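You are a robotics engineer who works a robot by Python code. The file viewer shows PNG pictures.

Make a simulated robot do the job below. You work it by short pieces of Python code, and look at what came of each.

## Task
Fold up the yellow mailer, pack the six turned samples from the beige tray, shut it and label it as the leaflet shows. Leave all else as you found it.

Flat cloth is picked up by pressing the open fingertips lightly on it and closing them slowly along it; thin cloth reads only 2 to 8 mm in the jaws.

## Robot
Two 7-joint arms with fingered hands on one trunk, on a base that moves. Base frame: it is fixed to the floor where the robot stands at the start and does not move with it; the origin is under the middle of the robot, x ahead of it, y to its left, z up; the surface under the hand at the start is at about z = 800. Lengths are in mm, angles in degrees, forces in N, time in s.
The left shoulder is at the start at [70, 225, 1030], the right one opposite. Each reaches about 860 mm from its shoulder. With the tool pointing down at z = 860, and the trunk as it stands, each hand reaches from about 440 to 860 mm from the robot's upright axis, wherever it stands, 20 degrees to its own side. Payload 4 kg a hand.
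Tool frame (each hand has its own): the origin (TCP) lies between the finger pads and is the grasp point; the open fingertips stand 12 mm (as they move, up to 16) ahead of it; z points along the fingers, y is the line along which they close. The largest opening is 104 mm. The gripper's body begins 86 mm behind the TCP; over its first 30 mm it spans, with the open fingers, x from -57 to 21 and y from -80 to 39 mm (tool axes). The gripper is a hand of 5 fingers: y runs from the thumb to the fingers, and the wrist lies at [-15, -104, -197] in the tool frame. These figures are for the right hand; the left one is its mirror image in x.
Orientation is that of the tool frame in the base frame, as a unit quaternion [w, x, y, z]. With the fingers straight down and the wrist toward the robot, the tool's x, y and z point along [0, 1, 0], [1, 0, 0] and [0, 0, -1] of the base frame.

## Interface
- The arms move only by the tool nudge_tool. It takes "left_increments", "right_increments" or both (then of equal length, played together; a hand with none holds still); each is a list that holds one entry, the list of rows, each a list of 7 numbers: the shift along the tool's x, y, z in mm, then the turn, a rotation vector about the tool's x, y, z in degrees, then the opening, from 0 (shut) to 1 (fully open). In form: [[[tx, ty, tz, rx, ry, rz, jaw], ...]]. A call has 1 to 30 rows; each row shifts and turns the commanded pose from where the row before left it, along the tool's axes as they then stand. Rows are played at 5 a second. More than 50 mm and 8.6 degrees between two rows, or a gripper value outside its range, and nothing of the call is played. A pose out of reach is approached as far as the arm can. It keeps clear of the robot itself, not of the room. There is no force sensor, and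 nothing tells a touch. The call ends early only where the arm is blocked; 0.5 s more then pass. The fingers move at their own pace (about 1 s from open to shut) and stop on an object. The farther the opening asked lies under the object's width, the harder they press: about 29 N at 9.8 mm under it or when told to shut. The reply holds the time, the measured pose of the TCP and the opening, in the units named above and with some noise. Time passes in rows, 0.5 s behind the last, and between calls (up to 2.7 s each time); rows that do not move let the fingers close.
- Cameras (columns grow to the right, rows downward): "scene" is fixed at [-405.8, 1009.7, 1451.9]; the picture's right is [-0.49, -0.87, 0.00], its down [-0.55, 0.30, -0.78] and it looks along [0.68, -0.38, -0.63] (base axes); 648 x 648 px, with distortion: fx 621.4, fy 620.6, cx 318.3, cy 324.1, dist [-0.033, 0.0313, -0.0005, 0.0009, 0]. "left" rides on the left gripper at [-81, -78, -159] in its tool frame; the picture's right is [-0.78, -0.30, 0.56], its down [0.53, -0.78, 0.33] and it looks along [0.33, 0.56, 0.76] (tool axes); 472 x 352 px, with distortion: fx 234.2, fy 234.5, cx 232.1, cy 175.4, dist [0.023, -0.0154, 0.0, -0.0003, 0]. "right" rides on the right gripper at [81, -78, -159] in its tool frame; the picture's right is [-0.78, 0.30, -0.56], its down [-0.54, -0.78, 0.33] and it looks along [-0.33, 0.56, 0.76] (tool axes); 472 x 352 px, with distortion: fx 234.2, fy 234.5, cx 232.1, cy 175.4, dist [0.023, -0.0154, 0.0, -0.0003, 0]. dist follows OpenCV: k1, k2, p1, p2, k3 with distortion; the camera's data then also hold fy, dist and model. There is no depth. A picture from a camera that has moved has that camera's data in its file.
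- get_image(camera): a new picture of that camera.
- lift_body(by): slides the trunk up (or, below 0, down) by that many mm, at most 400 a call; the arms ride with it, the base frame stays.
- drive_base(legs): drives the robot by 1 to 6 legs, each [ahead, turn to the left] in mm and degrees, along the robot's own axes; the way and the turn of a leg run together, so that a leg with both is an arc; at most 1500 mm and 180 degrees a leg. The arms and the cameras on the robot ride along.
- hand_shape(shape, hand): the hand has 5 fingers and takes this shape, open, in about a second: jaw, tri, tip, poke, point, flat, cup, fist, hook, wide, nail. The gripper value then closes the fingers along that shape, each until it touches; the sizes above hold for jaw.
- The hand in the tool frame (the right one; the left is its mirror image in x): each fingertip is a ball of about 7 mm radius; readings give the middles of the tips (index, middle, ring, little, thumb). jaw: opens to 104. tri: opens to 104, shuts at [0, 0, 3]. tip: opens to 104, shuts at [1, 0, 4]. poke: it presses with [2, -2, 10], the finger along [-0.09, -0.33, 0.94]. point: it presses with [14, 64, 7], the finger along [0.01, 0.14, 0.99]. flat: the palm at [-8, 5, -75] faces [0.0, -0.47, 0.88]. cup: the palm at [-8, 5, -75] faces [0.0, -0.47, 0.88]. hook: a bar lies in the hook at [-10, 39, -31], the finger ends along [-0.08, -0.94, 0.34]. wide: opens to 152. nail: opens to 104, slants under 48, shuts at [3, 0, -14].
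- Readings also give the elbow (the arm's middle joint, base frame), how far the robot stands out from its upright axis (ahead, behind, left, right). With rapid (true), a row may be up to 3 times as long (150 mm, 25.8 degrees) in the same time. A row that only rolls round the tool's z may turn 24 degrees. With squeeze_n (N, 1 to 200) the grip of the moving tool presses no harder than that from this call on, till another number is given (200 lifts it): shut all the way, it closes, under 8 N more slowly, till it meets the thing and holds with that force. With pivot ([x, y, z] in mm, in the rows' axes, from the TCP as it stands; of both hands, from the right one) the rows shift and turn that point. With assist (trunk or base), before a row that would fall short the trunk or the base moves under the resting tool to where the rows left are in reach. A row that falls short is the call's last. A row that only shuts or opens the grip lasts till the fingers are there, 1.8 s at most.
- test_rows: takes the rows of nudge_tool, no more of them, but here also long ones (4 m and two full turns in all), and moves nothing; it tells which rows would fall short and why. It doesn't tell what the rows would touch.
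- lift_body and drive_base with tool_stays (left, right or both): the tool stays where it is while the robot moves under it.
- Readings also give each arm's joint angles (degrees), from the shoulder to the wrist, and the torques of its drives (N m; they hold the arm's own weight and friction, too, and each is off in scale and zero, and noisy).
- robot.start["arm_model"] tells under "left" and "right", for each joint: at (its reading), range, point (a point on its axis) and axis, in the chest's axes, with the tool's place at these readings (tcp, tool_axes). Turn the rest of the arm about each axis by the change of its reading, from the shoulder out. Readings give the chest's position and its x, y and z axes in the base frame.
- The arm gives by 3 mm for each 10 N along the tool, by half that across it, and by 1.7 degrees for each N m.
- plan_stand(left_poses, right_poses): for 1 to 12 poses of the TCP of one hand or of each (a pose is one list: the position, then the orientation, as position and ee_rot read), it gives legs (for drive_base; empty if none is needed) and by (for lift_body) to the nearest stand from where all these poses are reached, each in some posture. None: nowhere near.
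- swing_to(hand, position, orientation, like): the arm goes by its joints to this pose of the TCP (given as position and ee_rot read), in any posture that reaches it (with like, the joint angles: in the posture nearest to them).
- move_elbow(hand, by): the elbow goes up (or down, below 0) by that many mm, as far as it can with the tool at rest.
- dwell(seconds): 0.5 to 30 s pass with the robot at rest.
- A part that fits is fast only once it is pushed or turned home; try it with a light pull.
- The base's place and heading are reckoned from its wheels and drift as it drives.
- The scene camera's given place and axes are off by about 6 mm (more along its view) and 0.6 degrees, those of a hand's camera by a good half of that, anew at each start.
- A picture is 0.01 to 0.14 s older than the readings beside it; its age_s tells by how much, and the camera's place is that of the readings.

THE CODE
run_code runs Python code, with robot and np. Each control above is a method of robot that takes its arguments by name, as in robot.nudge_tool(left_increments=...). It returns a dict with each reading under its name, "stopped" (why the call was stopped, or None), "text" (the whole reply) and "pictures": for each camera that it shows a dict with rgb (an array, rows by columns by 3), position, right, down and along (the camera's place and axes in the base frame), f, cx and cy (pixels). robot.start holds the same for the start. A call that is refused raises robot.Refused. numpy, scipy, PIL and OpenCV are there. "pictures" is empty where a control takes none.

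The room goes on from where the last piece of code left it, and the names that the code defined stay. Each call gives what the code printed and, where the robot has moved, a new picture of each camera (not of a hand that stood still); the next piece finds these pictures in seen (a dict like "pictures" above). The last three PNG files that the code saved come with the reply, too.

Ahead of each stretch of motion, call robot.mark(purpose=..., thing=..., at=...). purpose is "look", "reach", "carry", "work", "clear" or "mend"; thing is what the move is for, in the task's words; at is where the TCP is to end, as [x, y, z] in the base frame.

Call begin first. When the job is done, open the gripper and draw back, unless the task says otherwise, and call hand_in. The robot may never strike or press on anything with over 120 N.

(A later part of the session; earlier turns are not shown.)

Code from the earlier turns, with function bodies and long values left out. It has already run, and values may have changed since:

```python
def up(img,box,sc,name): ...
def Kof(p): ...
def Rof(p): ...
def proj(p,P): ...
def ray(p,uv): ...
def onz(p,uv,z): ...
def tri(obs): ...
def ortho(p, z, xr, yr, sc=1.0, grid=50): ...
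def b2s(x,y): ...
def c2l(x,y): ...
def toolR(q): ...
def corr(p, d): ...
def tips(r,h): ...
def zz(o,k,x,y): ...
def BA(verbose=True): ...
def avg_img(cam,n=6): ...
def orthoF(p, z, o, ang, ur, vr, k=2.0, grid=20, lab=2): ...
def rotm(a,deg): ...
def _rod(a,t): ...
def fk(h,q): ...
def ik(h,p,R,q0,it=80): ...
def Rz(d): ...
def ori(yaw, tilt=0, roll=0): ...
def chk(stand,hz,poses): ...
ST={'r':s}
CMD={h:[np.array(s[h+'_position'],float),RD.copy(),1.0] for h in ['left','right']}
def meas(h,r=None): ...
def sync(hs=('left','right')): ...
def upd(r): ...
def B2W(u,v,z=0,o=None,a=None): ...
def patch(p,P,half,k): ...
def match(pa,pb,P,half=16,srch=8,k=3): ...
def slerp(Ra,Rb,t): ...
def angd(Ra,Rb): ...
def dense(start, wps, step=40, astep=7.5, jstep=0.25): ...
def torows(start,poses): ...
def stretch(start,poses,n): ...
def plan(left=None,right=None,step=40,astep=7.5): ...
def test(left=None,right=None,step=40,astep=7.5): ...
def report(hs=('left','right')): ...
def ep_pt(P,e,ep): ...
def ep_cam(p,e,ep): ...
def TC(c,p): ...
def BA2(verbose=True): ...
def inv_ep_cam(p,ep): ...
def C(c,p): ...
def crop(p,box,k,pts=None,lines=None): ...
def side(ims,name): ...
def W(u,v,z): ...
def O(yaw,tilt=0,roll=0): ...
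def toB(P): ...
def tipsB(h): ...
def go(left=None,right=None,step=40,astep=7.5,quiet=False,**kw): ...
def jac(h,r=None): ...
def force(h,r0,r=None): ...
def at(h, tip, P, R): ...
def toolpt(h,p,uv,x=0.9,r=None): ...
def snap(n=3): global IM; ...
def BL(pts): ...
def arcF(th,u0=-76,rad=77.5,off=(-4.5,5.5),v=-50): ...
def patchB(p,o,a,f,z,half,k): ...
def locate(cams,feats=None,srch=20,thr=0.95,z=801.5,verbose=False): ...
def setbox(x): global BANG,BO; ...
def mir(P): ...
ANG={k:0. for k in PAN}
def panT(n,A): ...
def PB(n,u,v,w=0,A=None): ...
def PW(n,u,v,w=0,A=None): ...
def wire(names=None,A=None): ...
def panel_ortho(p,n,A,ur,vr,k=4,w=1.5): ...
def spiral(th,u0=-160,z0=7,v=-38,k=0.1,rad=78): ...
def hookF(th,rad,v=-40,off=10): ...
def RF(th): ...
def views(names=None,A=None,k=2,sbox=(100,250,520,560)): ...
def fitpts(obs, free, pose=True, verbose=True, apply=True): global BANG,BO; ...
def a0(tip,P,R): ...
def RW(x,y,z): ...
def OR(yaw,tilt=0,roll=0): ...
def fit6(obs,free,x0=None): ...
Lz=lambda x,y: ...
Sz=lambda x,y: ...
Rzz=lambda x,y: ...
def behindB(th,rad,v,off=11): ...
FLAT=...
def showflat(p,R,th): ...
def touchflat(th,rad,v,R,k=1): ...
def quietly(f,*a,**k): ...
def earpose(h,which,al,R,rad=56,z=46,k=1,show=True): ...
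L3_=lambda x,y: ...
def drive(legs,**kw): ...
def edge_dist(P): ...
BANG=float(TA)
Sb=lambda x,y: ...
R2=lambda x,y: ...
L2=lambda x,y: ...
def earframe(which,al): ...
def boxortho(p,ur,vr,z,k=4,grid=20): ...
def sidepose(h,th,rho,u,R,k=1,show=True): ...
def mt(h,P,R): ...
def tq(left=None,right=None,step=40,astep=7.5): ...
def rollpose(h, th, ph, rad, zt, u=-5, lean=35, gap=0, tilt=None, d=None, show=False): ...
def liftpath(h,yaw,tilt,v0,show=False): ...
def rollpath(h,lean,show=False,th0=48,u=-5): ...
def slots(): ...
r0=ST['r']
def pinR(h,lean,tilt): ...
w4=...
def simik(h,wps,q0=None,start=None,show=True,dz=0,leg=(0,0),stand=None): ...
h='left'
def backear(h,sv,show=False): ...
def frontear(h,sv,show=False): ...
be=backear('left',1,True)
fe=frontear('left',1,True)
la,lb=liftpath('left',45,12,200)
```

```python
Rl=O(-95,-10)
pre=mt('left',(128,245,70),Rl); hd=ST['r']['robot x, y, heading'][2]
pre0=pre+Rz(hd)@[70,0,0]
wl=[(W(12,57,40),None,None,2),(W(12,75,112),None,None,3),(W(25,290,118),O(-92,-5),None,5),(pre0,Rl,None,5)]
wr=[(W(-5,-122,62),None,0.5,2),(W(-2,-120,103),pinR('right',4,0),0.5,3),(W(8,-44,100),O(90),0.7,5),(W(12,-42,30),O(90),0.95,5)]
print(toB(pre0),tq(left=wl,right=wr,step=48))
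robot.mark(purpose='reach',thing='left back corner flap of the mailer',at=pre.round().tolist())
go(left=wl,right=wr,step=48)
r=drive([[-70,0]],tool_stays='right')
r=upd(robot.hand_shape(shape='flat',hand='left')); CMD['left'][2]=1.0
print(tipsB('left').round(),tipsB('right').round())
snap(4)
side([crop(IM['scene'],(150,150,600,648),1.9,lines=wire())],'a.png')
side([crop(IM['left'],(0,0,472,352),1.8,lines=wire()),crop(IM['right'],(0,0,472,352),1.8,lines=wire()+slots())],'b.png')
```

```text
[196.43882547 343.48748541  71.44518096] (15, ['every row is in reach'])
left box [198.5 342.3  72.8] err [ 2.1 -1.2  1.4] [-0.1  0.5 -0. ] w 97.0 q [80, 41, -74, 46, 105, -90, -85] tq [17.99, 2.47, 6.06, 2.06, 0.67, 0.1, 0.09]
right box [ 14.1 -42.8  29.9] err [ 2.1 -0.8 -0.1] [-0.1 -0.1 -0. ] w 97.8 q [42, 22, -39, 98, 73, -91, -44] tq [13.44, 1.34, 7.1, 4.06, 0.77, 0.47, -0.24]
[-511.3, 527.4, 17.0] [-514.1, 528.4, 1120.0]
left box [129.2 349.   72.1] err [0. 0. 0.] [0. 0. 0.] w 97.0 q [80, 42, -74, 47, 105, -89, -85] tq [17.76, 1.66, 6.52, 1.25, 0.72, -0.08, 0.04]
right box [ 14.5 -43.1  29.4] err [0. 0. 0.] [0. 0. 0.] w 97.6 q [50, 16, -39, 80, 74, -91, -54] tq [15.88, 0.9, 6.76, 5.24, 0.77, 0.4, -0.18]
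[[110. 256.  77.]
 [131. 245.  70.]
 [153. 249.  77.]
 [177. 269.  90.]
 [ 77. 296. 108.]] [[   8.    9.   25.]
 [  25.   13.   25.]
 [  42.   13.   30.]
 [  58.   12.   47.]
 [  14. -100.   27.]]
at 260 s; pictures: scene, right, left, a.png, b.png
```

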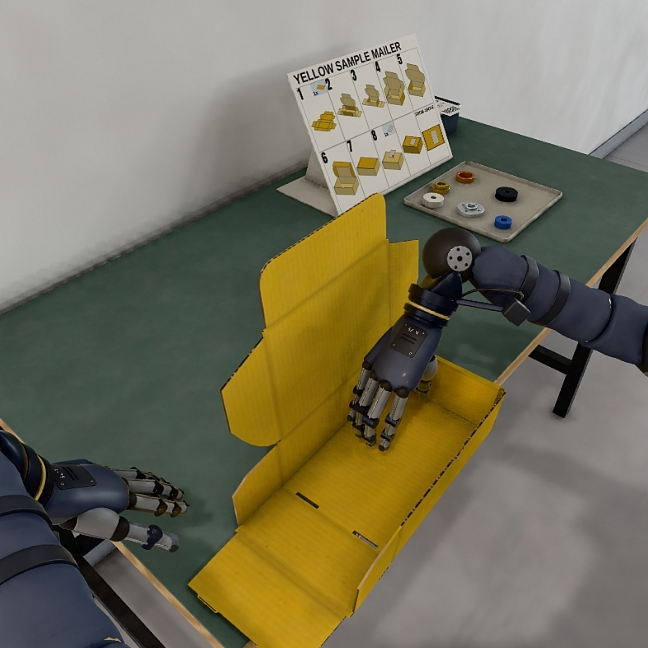

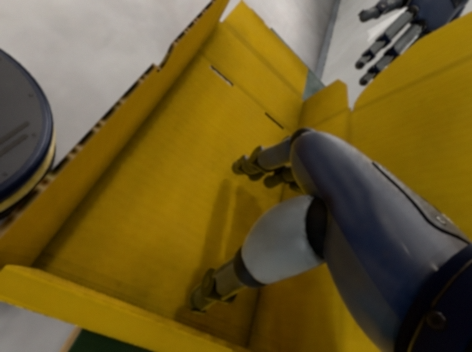

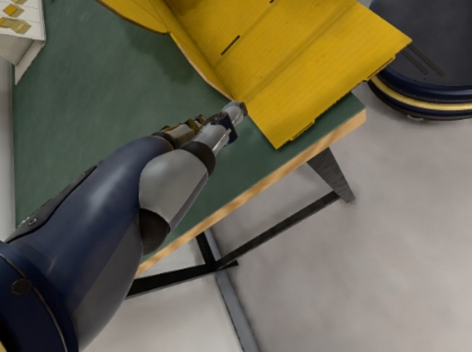

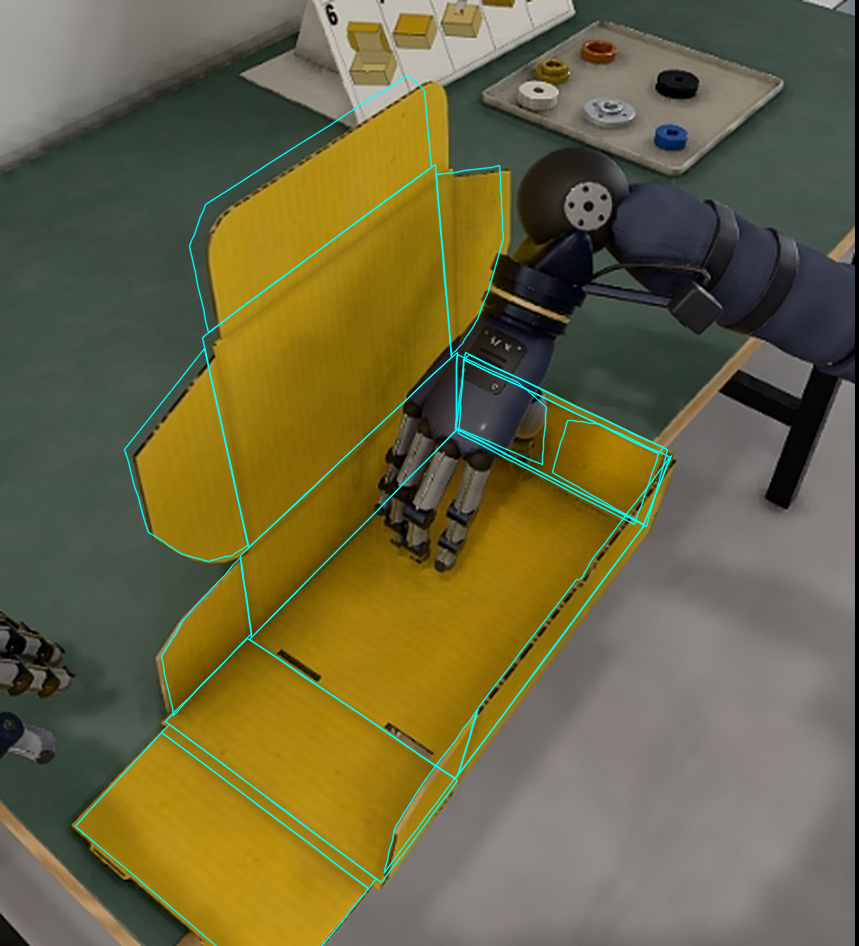

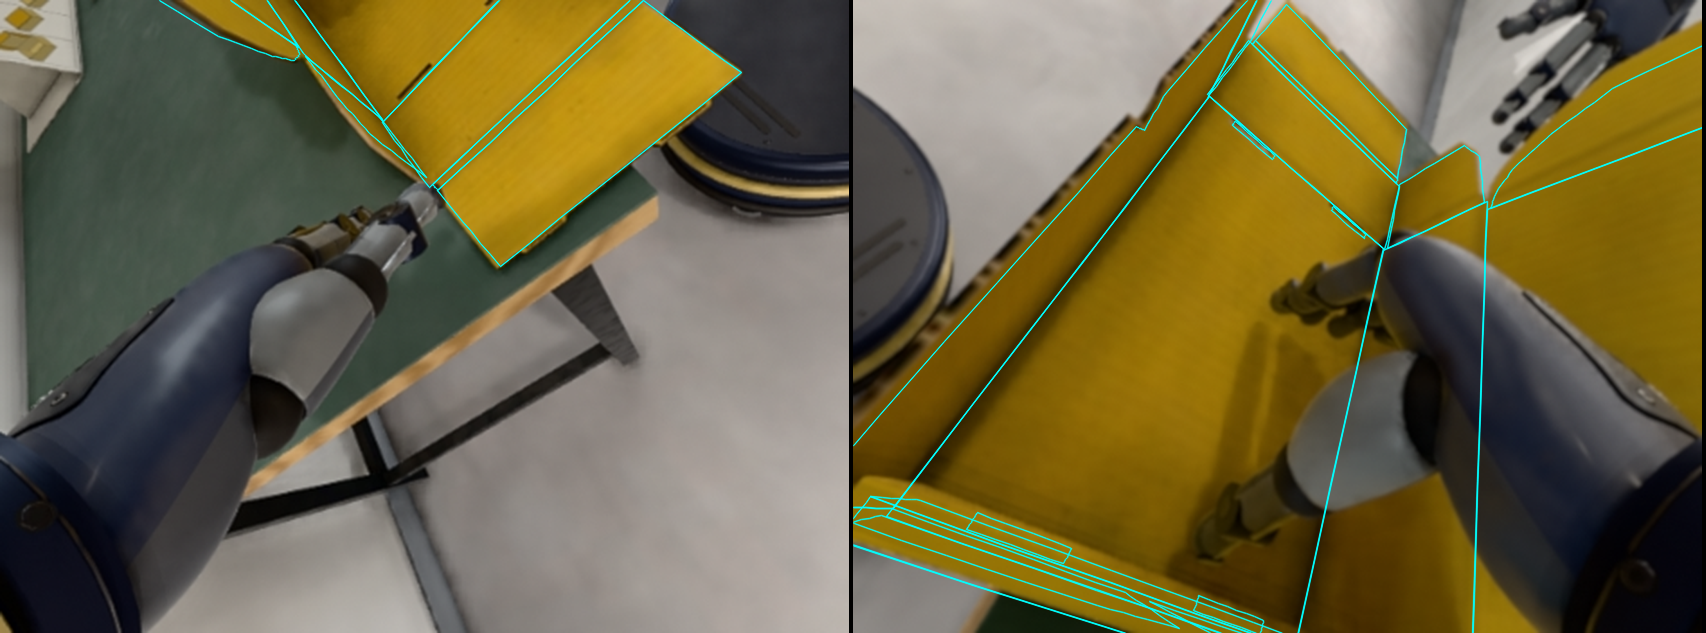

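```python
be=backear('left',1); fe=frontear('left',1)
R70=O(-55,-16); rel=(earpose('left',(1,1),68,R70,k=0,rad=62,z=52,show=False),R70,None)
wl=[be[0]+(4,)]
wr=[(W(12,-42,8),O(90),None,2),(W(12,-42,1),None,None,2)]
print(tq(left=be+[rel]))
robot.mark(purpose='reach',thing='left back corner flap of the mailer',at=be[0][0].round().tolist())
go(left=wl,right=wr)
robot.mark(purpose='work',thing='left back corner flap of the mailer',at=be[-1][0].round().tolist())
go(left=be[1:],step=25,astep=6)
print(tipsB('left').round())
I1=C('right',avg_img('right',1))
Ra=O(-52,-26)
tr=[rel,(mt('left',(15,205,68),Ra),Ra,None)]
robot.mark(purpose='clear',thing='left back corner flap of the mailer',at=tr[-1][0].round().tolist())
go(left=tr)
snap(3)
A={'beL':90}
side([crop(IM['scene'],(150,350,450,648),2.3,lines=wire(['beL','feL','base'],A=A)),crop(IM['right'],(150,0,400,180),3.5,lines=wire(['beL','feL','base'],A=A))],'a.png')
side([crop(I1,(150,0,400,180),3.5,lines=wire(['beL','base'],A={'beL':133})),crop(IM['left'],(0,0,472,352),1.8,lines=wire(['beL','feL','base'],A=A))],'b.png')
```

```text
(18, ['every row is in reach'])
left box [129.  276.8  45.7] err [-0.2  0.7  0.3] [ 0.3  0.1 -0.2] w 0.1 q [76, 37, -73, 52, 102, -84, -77] tq [17.9, 1.59, 7.01, 1.77, 0.75, 0.22, 0.05]
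right box [ 13.2 -40.9  13.3] err [ 1.2  1.1 12.3] [ 1.5 -1.  -0.3] w 97.1 q [48, 17, -39, 80, 74, -88, -56] tq [6.34, 0.68, -0.1, 0.91, -0.64, -0.87, -0.26]
left box [-40.1 157.7  53.6] err [ 0.3  0.7 -0.2] [ 0.  -0.3  0.2] w 0.1 q [75, 49, -81, 116, 66, -75, 40] tq [13.92, 0.61, 9.14, 1.37, -0.32, 1.3, -0.05]
[[ 36.  92.  52.]
 [ 54. 110.  43.]
 [ 61. 128.  52.]
 [ 56. 159.  67.]
 [ -8.  86.  85.]]
left box [-55.  279.4  99.8] err [0.  1.6 1.5] [-0.2 -0.2  0.2] w 0.1 q [80, 63, -77, 113, 86, -84, 4] tq [12.45, 1.6, 8.65, 0.72, 0.16, 0.46, 0.08]
at 267 s; pictures: scene, right, left, a.png, b.png
```

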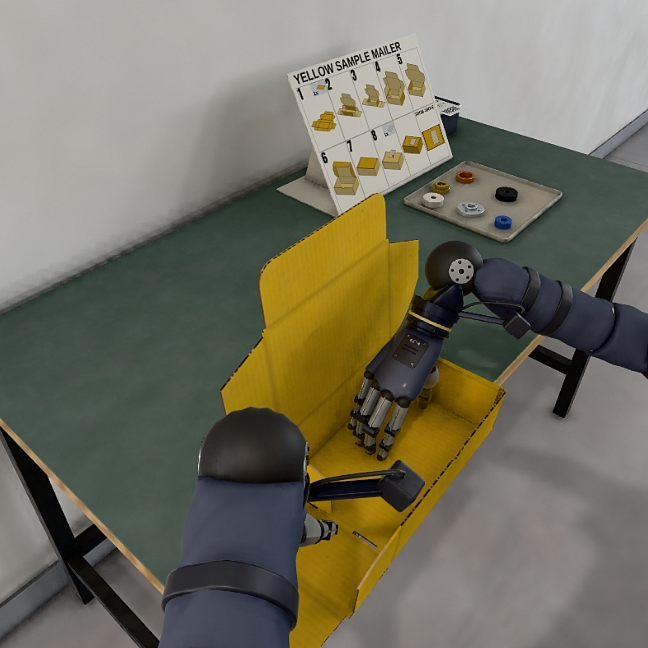

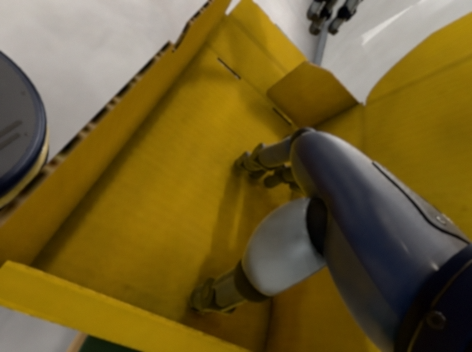

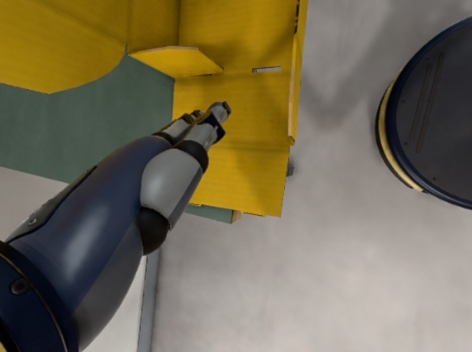

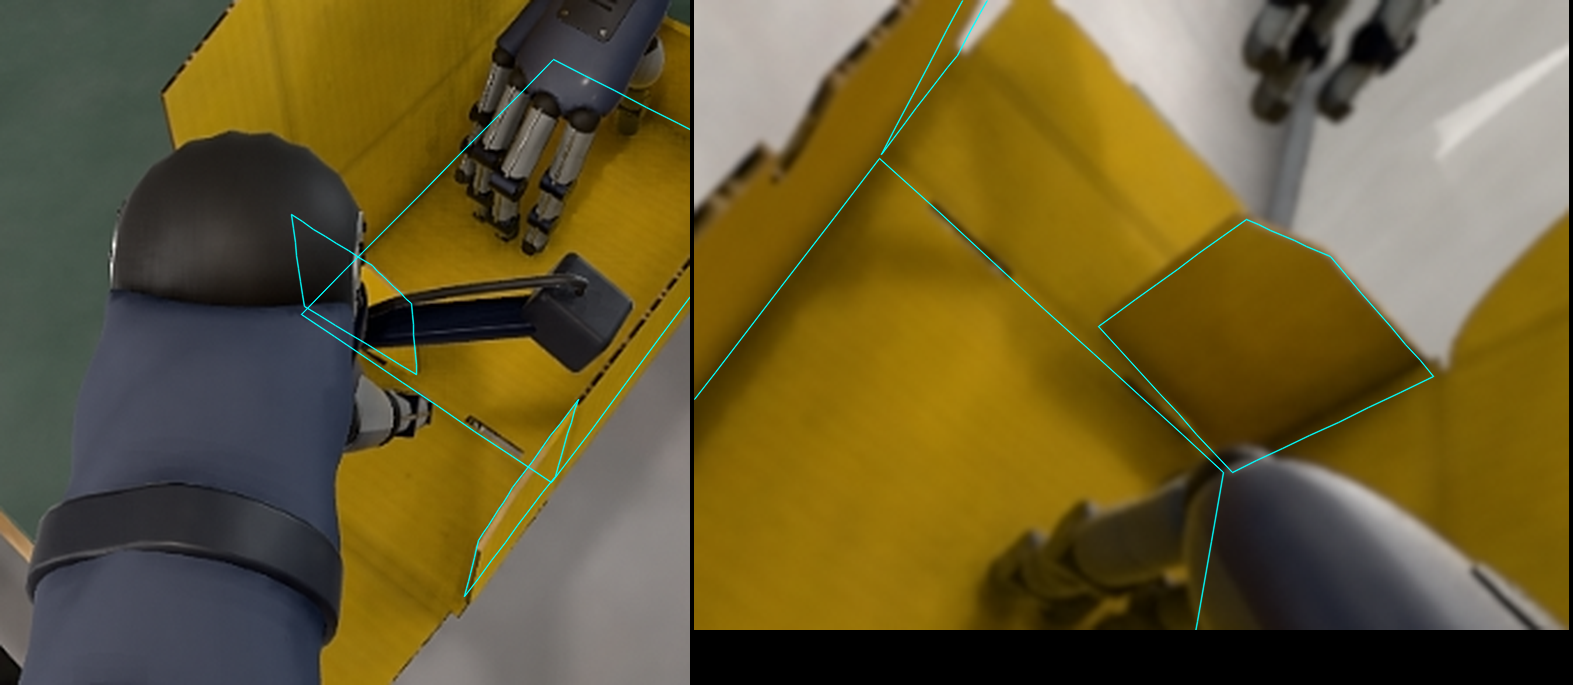

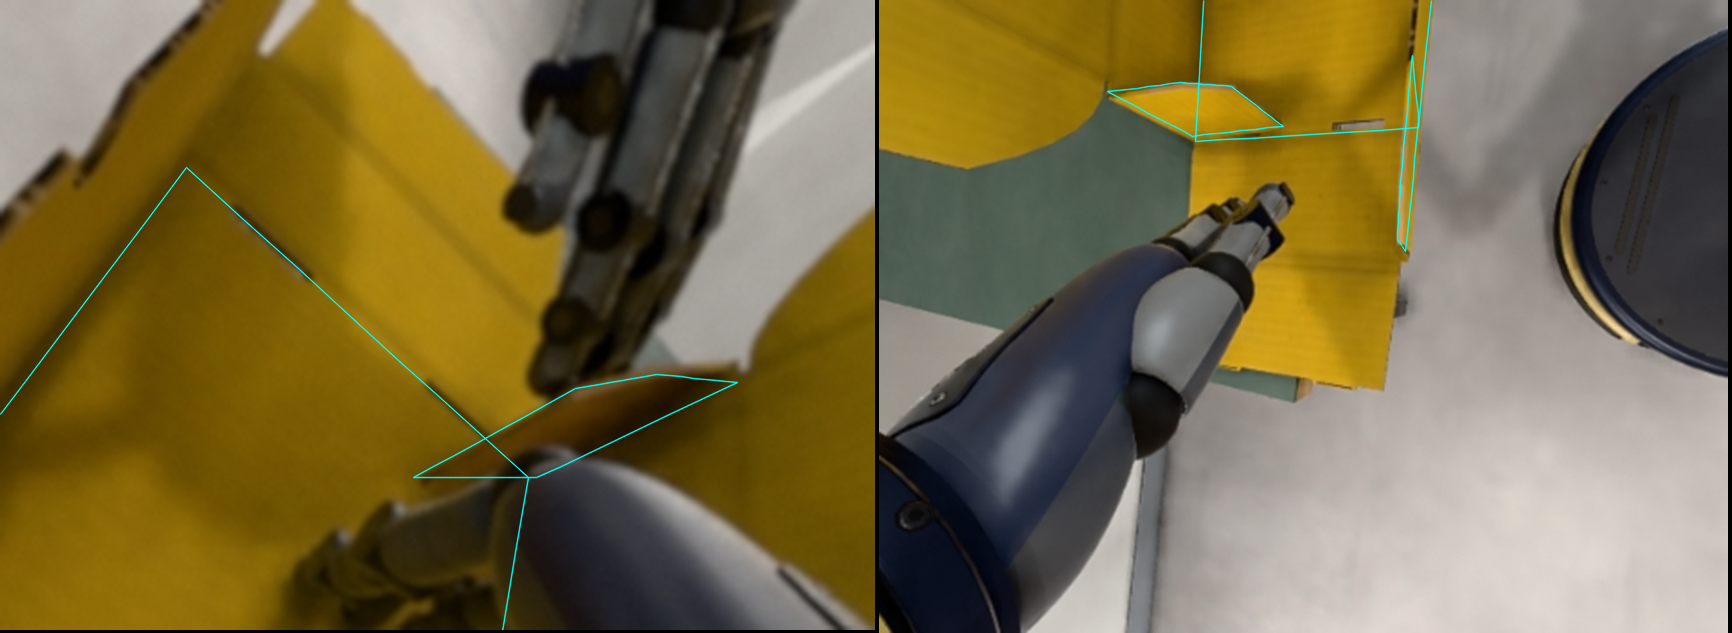

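```python
Rb=O(-50,-38)
tr=[(mt('left',(-45,215,92),O(-51,-32)),O(-51,-32),None),(mt('left',(-108,205,90),Rb),Rb,None),fe[0]]
R68=O(-45,-30); rel=(earpose('left',(-1,1),66,R68,k=0,rad=52,z=54,show=False),R68,None)
for w in tr: print(toB(w[0]+(FLAT*[-1,1,1])@w[1].T).round().astype(int).tolist()[:5])
n,t=tq(left=tr+fe[1:]+[rel]); print(t)
if 'every row' in t[0]:
    robot.mark(purpose='reach',thing='left front corner flap of the mailer',at=fe[0][0].round().tolist())
    go(left=tr)
    robot.mark(purpose='work',thing='left front corner flap of the mailer',at=fe[-1][0].round().tolist())
    go(left=fe[1:],step=25,astep=6)
    I1=C('right',avg_img('right',1))
    robot.mark(purpose='clear',thing='left front corner flap of the mailer',at=rel[0].round().tolist())
    go(left=[rel],step=25)
    snap(3)
    A={'beL':90,'feL':90}
    side([crop(I1,(150,0,400,180),3.5,lines=wire(['feL','base'],A={'feL':138})),crop(IM['right'],(150,0,400,180),3.5,lines=wire(['beL','feL','base'],A=A))],'a.png')
    side([crop(IM['left'],(0,0,472,352),2.5,lines=wire(['beL','feL','base','outL','inL'],A=A))],'b.png')
```

```text
[[-66, 205, 101], [-45, 215, 92], [-33, 237, 99], [-25, 261, 122], [-107, 200, 143]]
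[[-128, 194, 99], [-108, 205, 90], [-96, 226, 98], [-87, 249, 122], [-166, 185, 144]]
[[-140, 167, 54], [-120, 178, 45], [-107, 199, 53], [-98, 222, 78], [-177, 157, 100]]
['every row is in reach']
left box [-184.6  241.3   99. ] err [0.9 0.6 0.3] [-0.1 -0.4  0.3] w 0.1 q [82, 57, -82, 132, 89, -96, 31] tq [10.73, 1.76, 7.42, 0.74, 0.07, 0.25, -0.01]
left box [-103.8  159.    85.1] err [ 0.4  0.9 -0.4] [ 0.1 -0.2  0.2] w 0.1 q [81, 43, -82, 116, 82, -92, 40] tq [13.27, 0.44, 8.34, 1.53, 0.02, 0.82, 0.03]
left box [-95.3 230.1  84.4] err [-0.2  1.5  1.7] [-0.1 -0.1  0.1] w 96.2 q [80, 56, -81, 119, 83, -87, 24] tq [11.82, 1.8, 8.05, 0.97, -0.1, 0.35, 0.05]
at 279 s; pictures: scene, left, a.png, b.png
```

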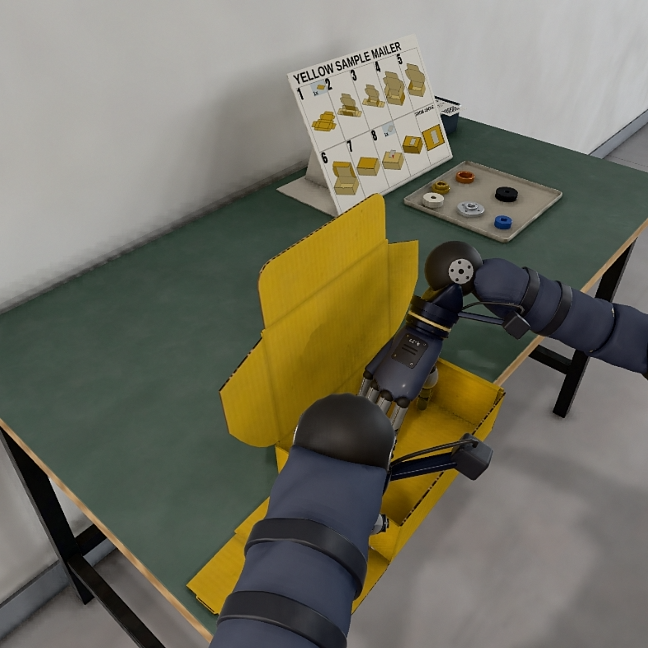

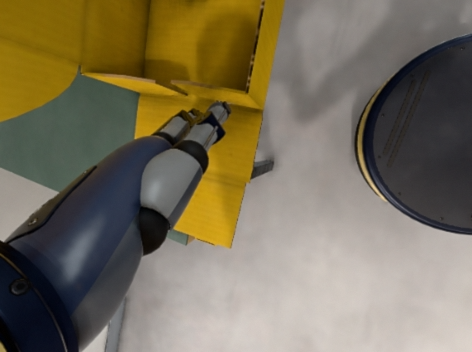

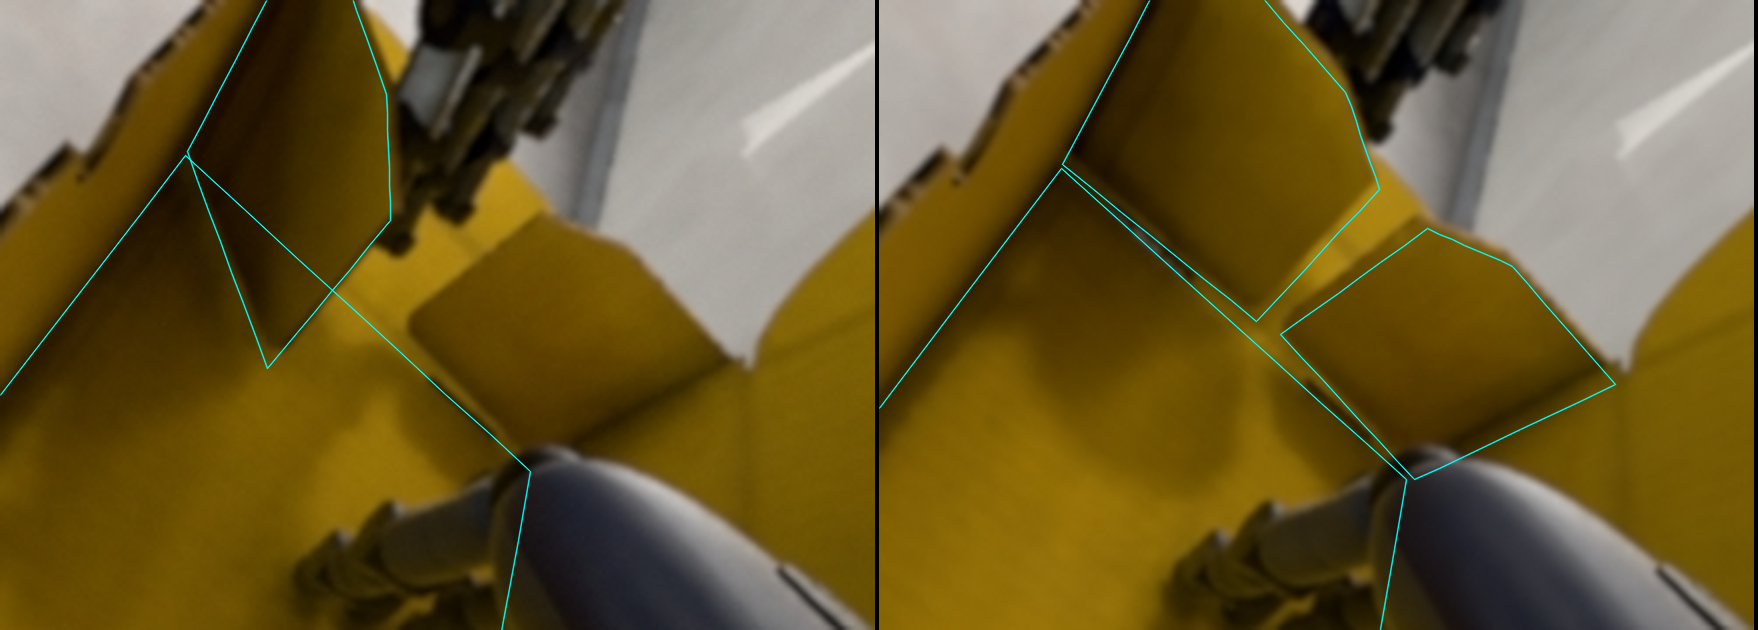

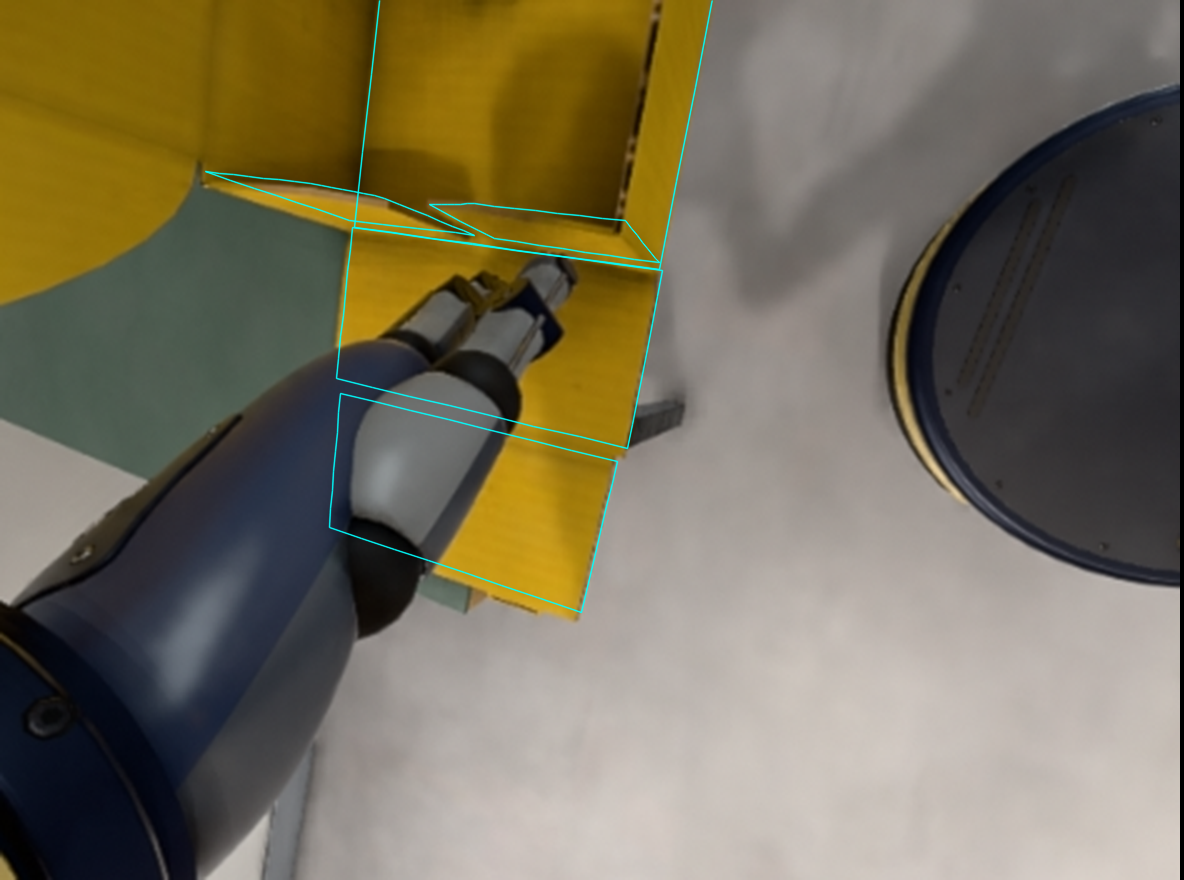

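```python
setbox([1.0,3.0,0]); ANG.update(beL=90,feL=90)
la,lb=liftpath('left',45,12,200)
Ra=O(-45,12)
la[2]=(mt('left',(-103,210,-18),Ra),Ra,None); la[3]=(mt('left',(-60,200,-16),Ra),Ra,None)
R_=O(-54,12); lb[-1]=(sidepose('left',87,62,-20,R_,show=False),R_,None)
R_=O(-45,12); lb[1]=(sidepose('left',20,68,-56,R_,show=False),R_,None)
n,t=tq(left=la+lb[1:]); print(t)
if 'every row' in t[0]:
    robot.mark(purpose='reach',thing='left end wall of the mailer',at=la[-1][0].round().tolist())
    go(left=la)
    robot.mark(purpose='work',thing='left end wall of the mailer',at=lb[-1][0].round().tolist())
    go(left=lb[1:],step=20)
    print(tipsB('left').round())
    snap(2)
    A={'outL':90}
    side([crop(IM['scene'],(150,350,450,648),2.3,lines=wire(['outL','inL'],A=A)),crop(IM['right'],(150,0,400,180),3.5,lines=wire(['outL','inL','base'],A=A))],'a.png')
```

```text
box now [ -9.9 686.5] 23.11
['every row is in reach']
left box [-136.7  263.2  -55.1] err [-0.1  1.4 -1.1] [-0.1  0.1  0.3] w 96.2 q [61, 85, -108, 129, 1, -16, 63] tq [5.86, 5.54, 6.56, 4.24, -0.06, 0.56, 0.0]
left box [-85.5 218.8  26.1] err [0.4 0.3 1.4] [ 0.  -0.2  0.1] w 96.2 q [81, 80, -108, 129, 63, -22, 11] tq [8.3, 0.89, 7.51, 3.04, 0.12, 1.96, 0.01]
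[[-43. 139.  74.]
 [-20. 146.  62.]
 [ -4. 164.  72.]
 [ -4. 197.  75.]
 [-92. 158.  84.]]
at 290 s; pictures: scene, left, a.png
```

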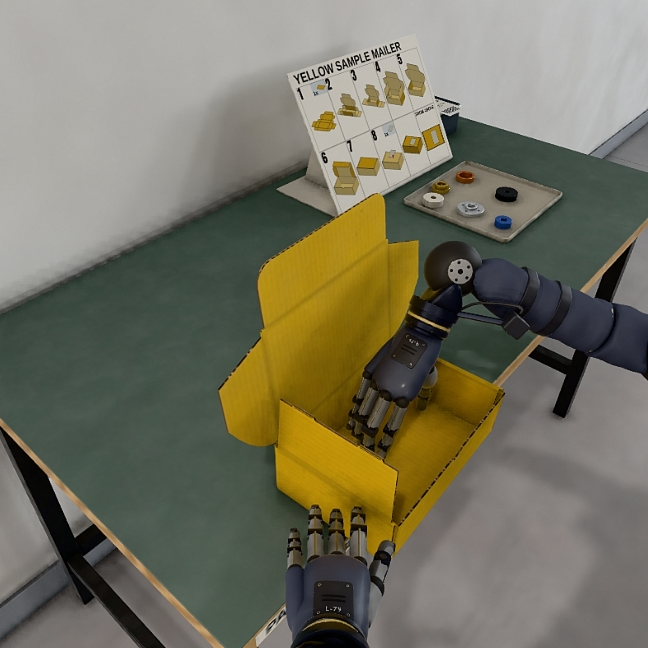

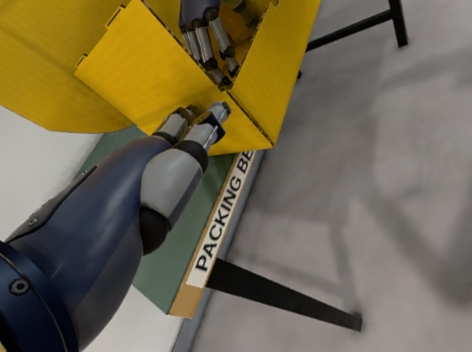

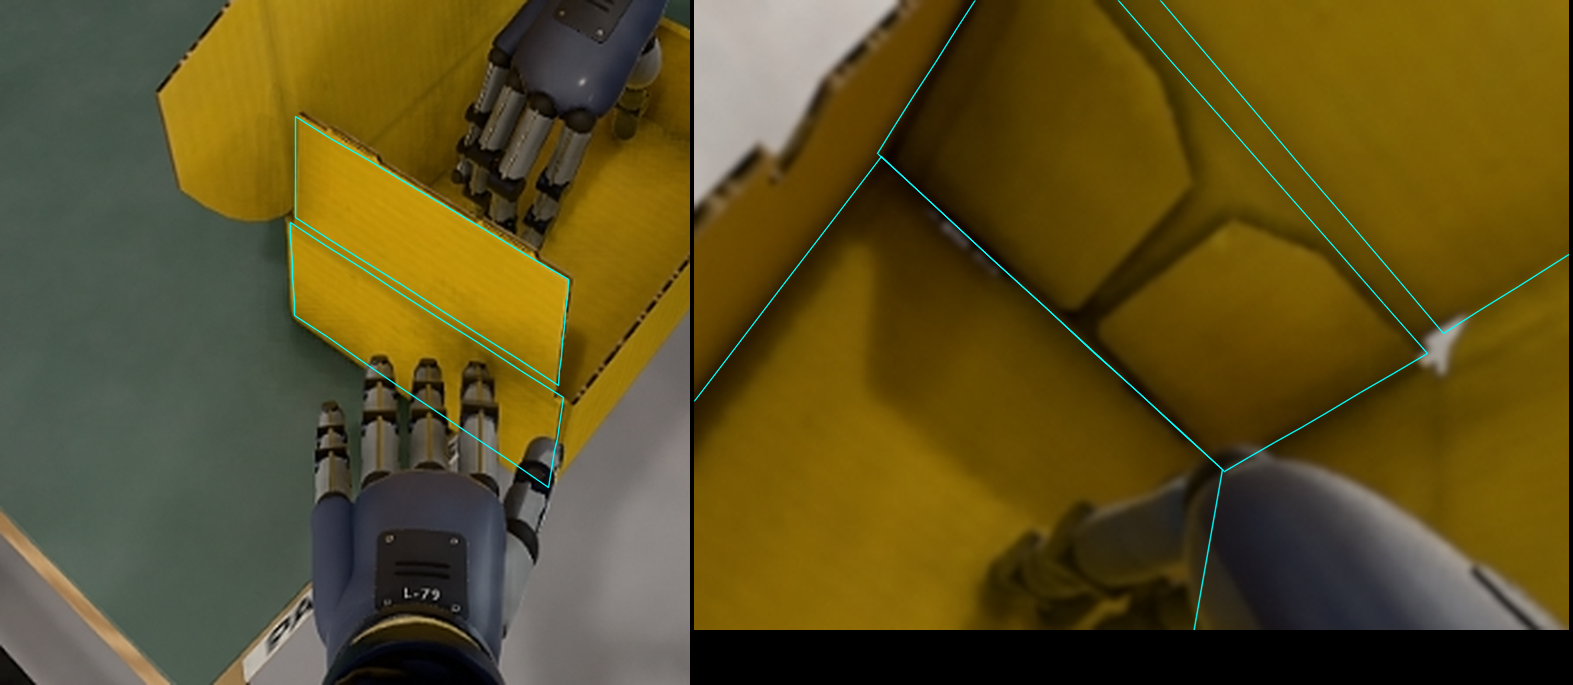

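```python
h='left'; k=dict(lean=35,u=-5,show=True)
w2=[rollpose(h,58,3,56,0,gap=8,tilt=54,d=88,**k),rollpose(h,65,24,55,0,tilt=56,d=89,**k),rollpose(h,78,35,54,0,tilt=58,d=90,**k),
    rollpose(h,88,46,54,53,**k),rollpose(h,88,68,54,53,**k),rollpose(h,88,90,54,52,**k)]
w2+=[rollpose(h,88,112,55,48,lean=31,show=True),rollpose(h,88,134,58,40,lean=23,show=True),rollpose(h,88,150,61,28,lean=14,show=True)]
w4=[(W(-6,115,20),pinR(h,10,0),0.30,2),(W(-6,119,20),pinR(h,10,2),0.14,2),(W(-6,122,21),pinR(h,10,4),0.0,2),(None,None,0.0,2)]
Rm=slerp(CMD[h][1],w2[0][1],0.3)
back=[(mt(h,(-25,205,68),O(-58,14)),O(-58,14),None),(mt(h,(-20,250,92),Rm),Rm,None),(w2[0][0]+Rz(BANG)@[0,52,-2],w2[0][1],None)]
print([toB(w[0]).round() for w in w2+back])
n,t=tq(left=back+w2+w4); print(n,t)
if 'every row' in t[0]:
    robot.mark(purpose='reach',thing='inner panel of the left end wall',at=back[-1][0].round().tolist())
    go(left=back)
    r=upd(robot.hand_shape(shape='jaw',hand='left')); CMD['left'][2]=1.0
    report(); print(tipsB('left').round(1))
    snap(3)
    A={'outL':56}
    side([crop(IM['scene'],(100,350,450,648),2.3,lines=wire(['outL','inL'],A=A)),crop(IM['left'],(0,0,472,352),1.9,lines=wire(['outL','inL','front'],A=A))],'a.png')
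    side([boxortho(IM['right'],(-100,100),(60,160),3,k=4,grid=10),boxortho(IM['right'],(-100,100),(-160,-60),81,k=4,grid=10)],'b.png')
```

```text
th58 ph3 I [-5.0, 215.0, 115.0] T [-5.0, 267.0, 44.0] d 88 tilt 54 jaw 0.7
th65 ph24 I [-5.0, 172.0, 134.0] T [-5.0, 222.0, 60.0] d 89 tilt 56 jaw 0.71
th78 ph35 I [-5.0, 130.0, 138.0] T [-5.0, 178.0, 62.0] d 90 tilt 58 jaw 0.72
th88 ph46 I [-5.0, 97.0, 132.0] T [-5.0, 139.0, 54.0] d 89 tilt 62 jaw 0.71
th88 ph68 I [-5.0, 81.0, 116.0] T [-5.0, 139.0, 54.0] d 85 tilt 47 jaw 0.67
th88 ph90 I [-5.0, 72.0, 96.0] T [-5.0, 139.0, 53.0] d 80 tilt 33 jaw 0.62
th88 ph112 I [-5.0, 70.0, 74.0] T [-5.0, 139.0, 49.0] d 73 tilt 20 jaw 0.56
th88 ph134 I [-5.0, 75.0, 51.0] T [-5.0, 138.0, 41.0] d 64 tilt 9 jaw 0.48
th88 ph150 I [-5.0, 84.0, 35.0] T [-5.0, 138.0, 29.0] d 55 tilt 7 jaw 0.38
[array([ -7., 243.,  81.]), array([ -7., 199.,  99.]), array([ -7., 156., 102.]), array([ -7., 120.,  94.]), array([ -7., 112.,  87.]), array([ -7., 107.,  76.]), array([ -7., 105.,  64.]), array([ -6., 107.,  48.]), array([ -6., 111.,  35.]), array([-85., 281.,  27.]), array([-70., 320.,  30.]), array([ -7., 295.,  79.])]
34 ['every row is in reach']
left box [ -6.  297.1  77.8] err [ 0.7  2.3 -0.8] [ 0.1 -0.3  0.1] w 96.2 q [-4, 37, 15, 96, 129, -65, -103] tq [6.88, 9.75, 5.71, 6.07, 1.3, 0.18, 0.11]
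left box [ -5.8 297.3  77.7] err [ 0.9  2.5 -0.9] [ 0.1 -0.5  0.2] w 96.8 q [-4, 36, 15, 96, 129, -65, -103] tq [6.56, 10.38, 5.53, 6.11, 1.15, 0.28, 0.06]
right box [ 12.6 -43.   13. ] err [ 1.6  2.  12. ] [ 1.2 -0.8 -0.3] w 92.0 q [48, 17, -39, 79, 73, -88, -56] tq [6.24, 1.86, 0.69, 0.69, -0.78, -1.04, -0.36]
[[-10.8 256.5 123.8]
 [  5.3 264.4 128.1]
 [ 15.9 273.4 139.9]
 [ 17.7 297.8 152.9]
 [-11.  320.2  30.2]]
at 304 s; pictures: scene, left, a.png, b.png
```

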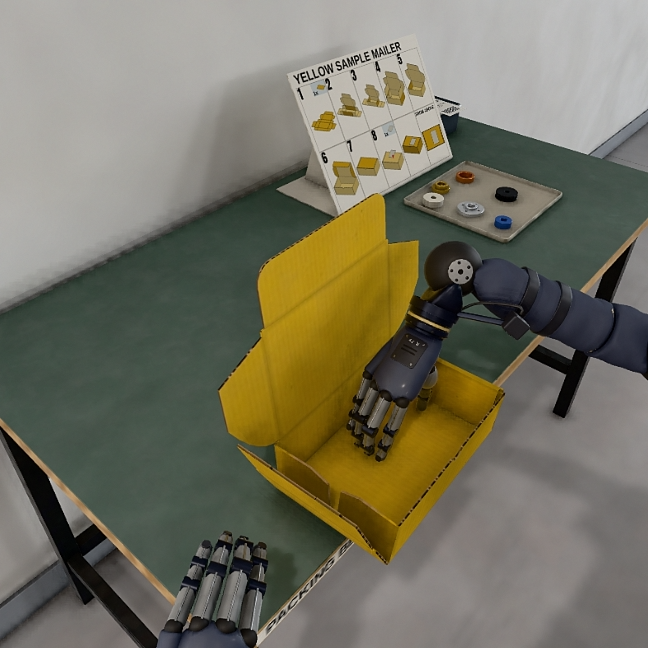

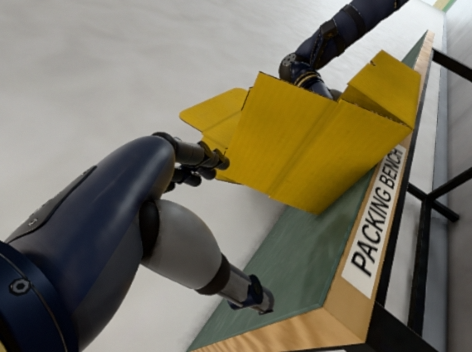

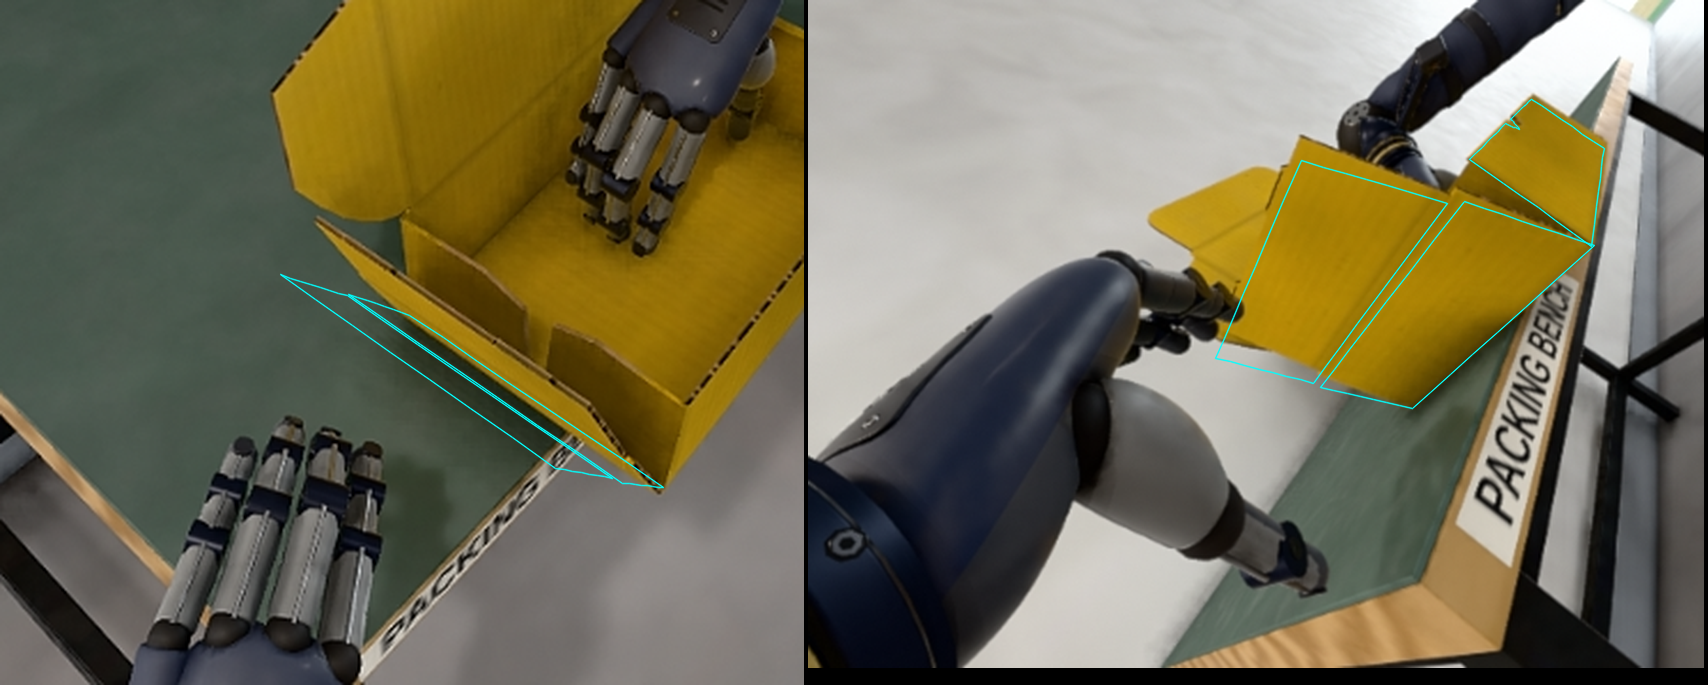

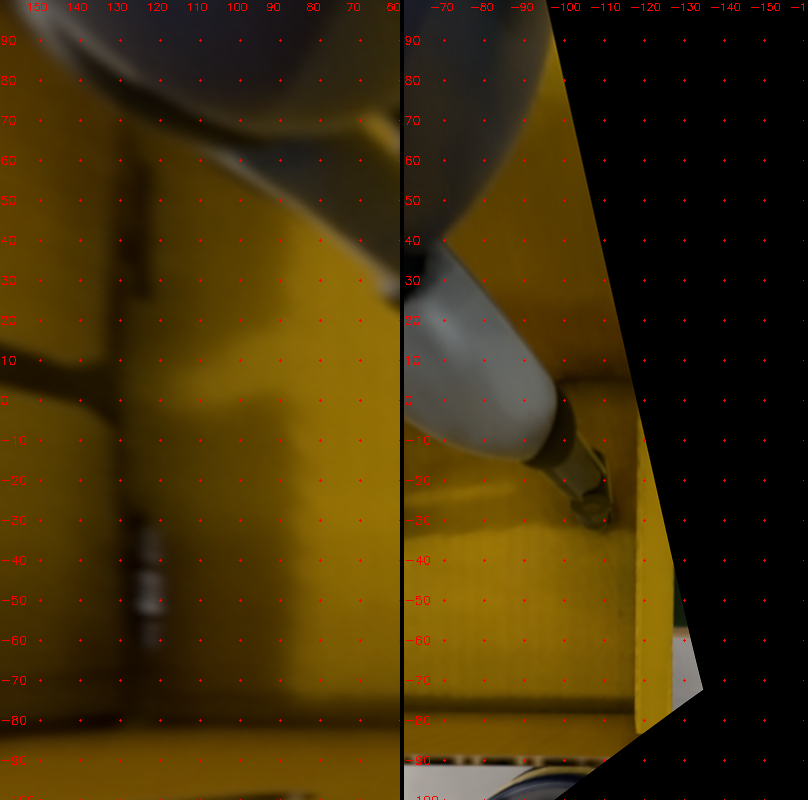

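```python
setbox([0,1.0,0])
k=dict(lean=35,u=-5)
w2=[rollpose(h,63,3,56,0,gap=6,tilt=54,d=88,**k),rollpose(h,68,24,55,0,tilt=56,d=89,**k),rollpose(h,79,35,54,0,tilt=58,d=90,**k),
    rollpose(h,88,46,54,53,**k),rollpose(h,88,68,54,53,**k),rollpose(h,88,90,54,52,**k)]
w2+=[rollpose(h,88,112,55,48,lean=31),rollpose(h,88,134,58,40,lean=23),rollpose(h,88,150,61,28,lean=14)]
w4=[(W(-6,115,20),pinR(h,10,0),0.30,2),(W(-6,119,20),pinR(h,10,2),0.14,2),(W(-6,122,21),pinR(h,10,4),0.0,2),(None,None,0.0,2)]
robot.mark(purpose='work',thing='inner panel of the left end wall',at=w4[-2][0].round().tolist())
go(left=w2+w4,step=25,astep=6,squeeze_n=200)
print(tipsB('left').round(1))
snap(3)
side([crop(IM['scene'],(230,380,450,600),3.2),crop(IM['left'],(0,0,472,352),1.9)],'a.png')
side([crop(IM['right'],(170,0,410,170),5)],'b.png')
```

```text
box now [-10.3 687.4] 23.11
left box [ -5.4 121.7  21.1] err [ 0.6 -0.3  0.1] [ 0.1 -0.1 -0.3] w 27.4 q [37, 37, -36, 104, 74, -74, -47] tq [12.71, 6.12, 7.35, 3.62, 0.05, 0.26, 0.06]
[[-11.1  98.9  17.6]
 [  6.7  99.6  20.8]
 [ 22.2 100.5  27.4]
 [ 35.  103.9  41.6]
 [ -4.1 136.7  18.7]]
at 318 s; pictures: scene, left, a.png, b.png
```

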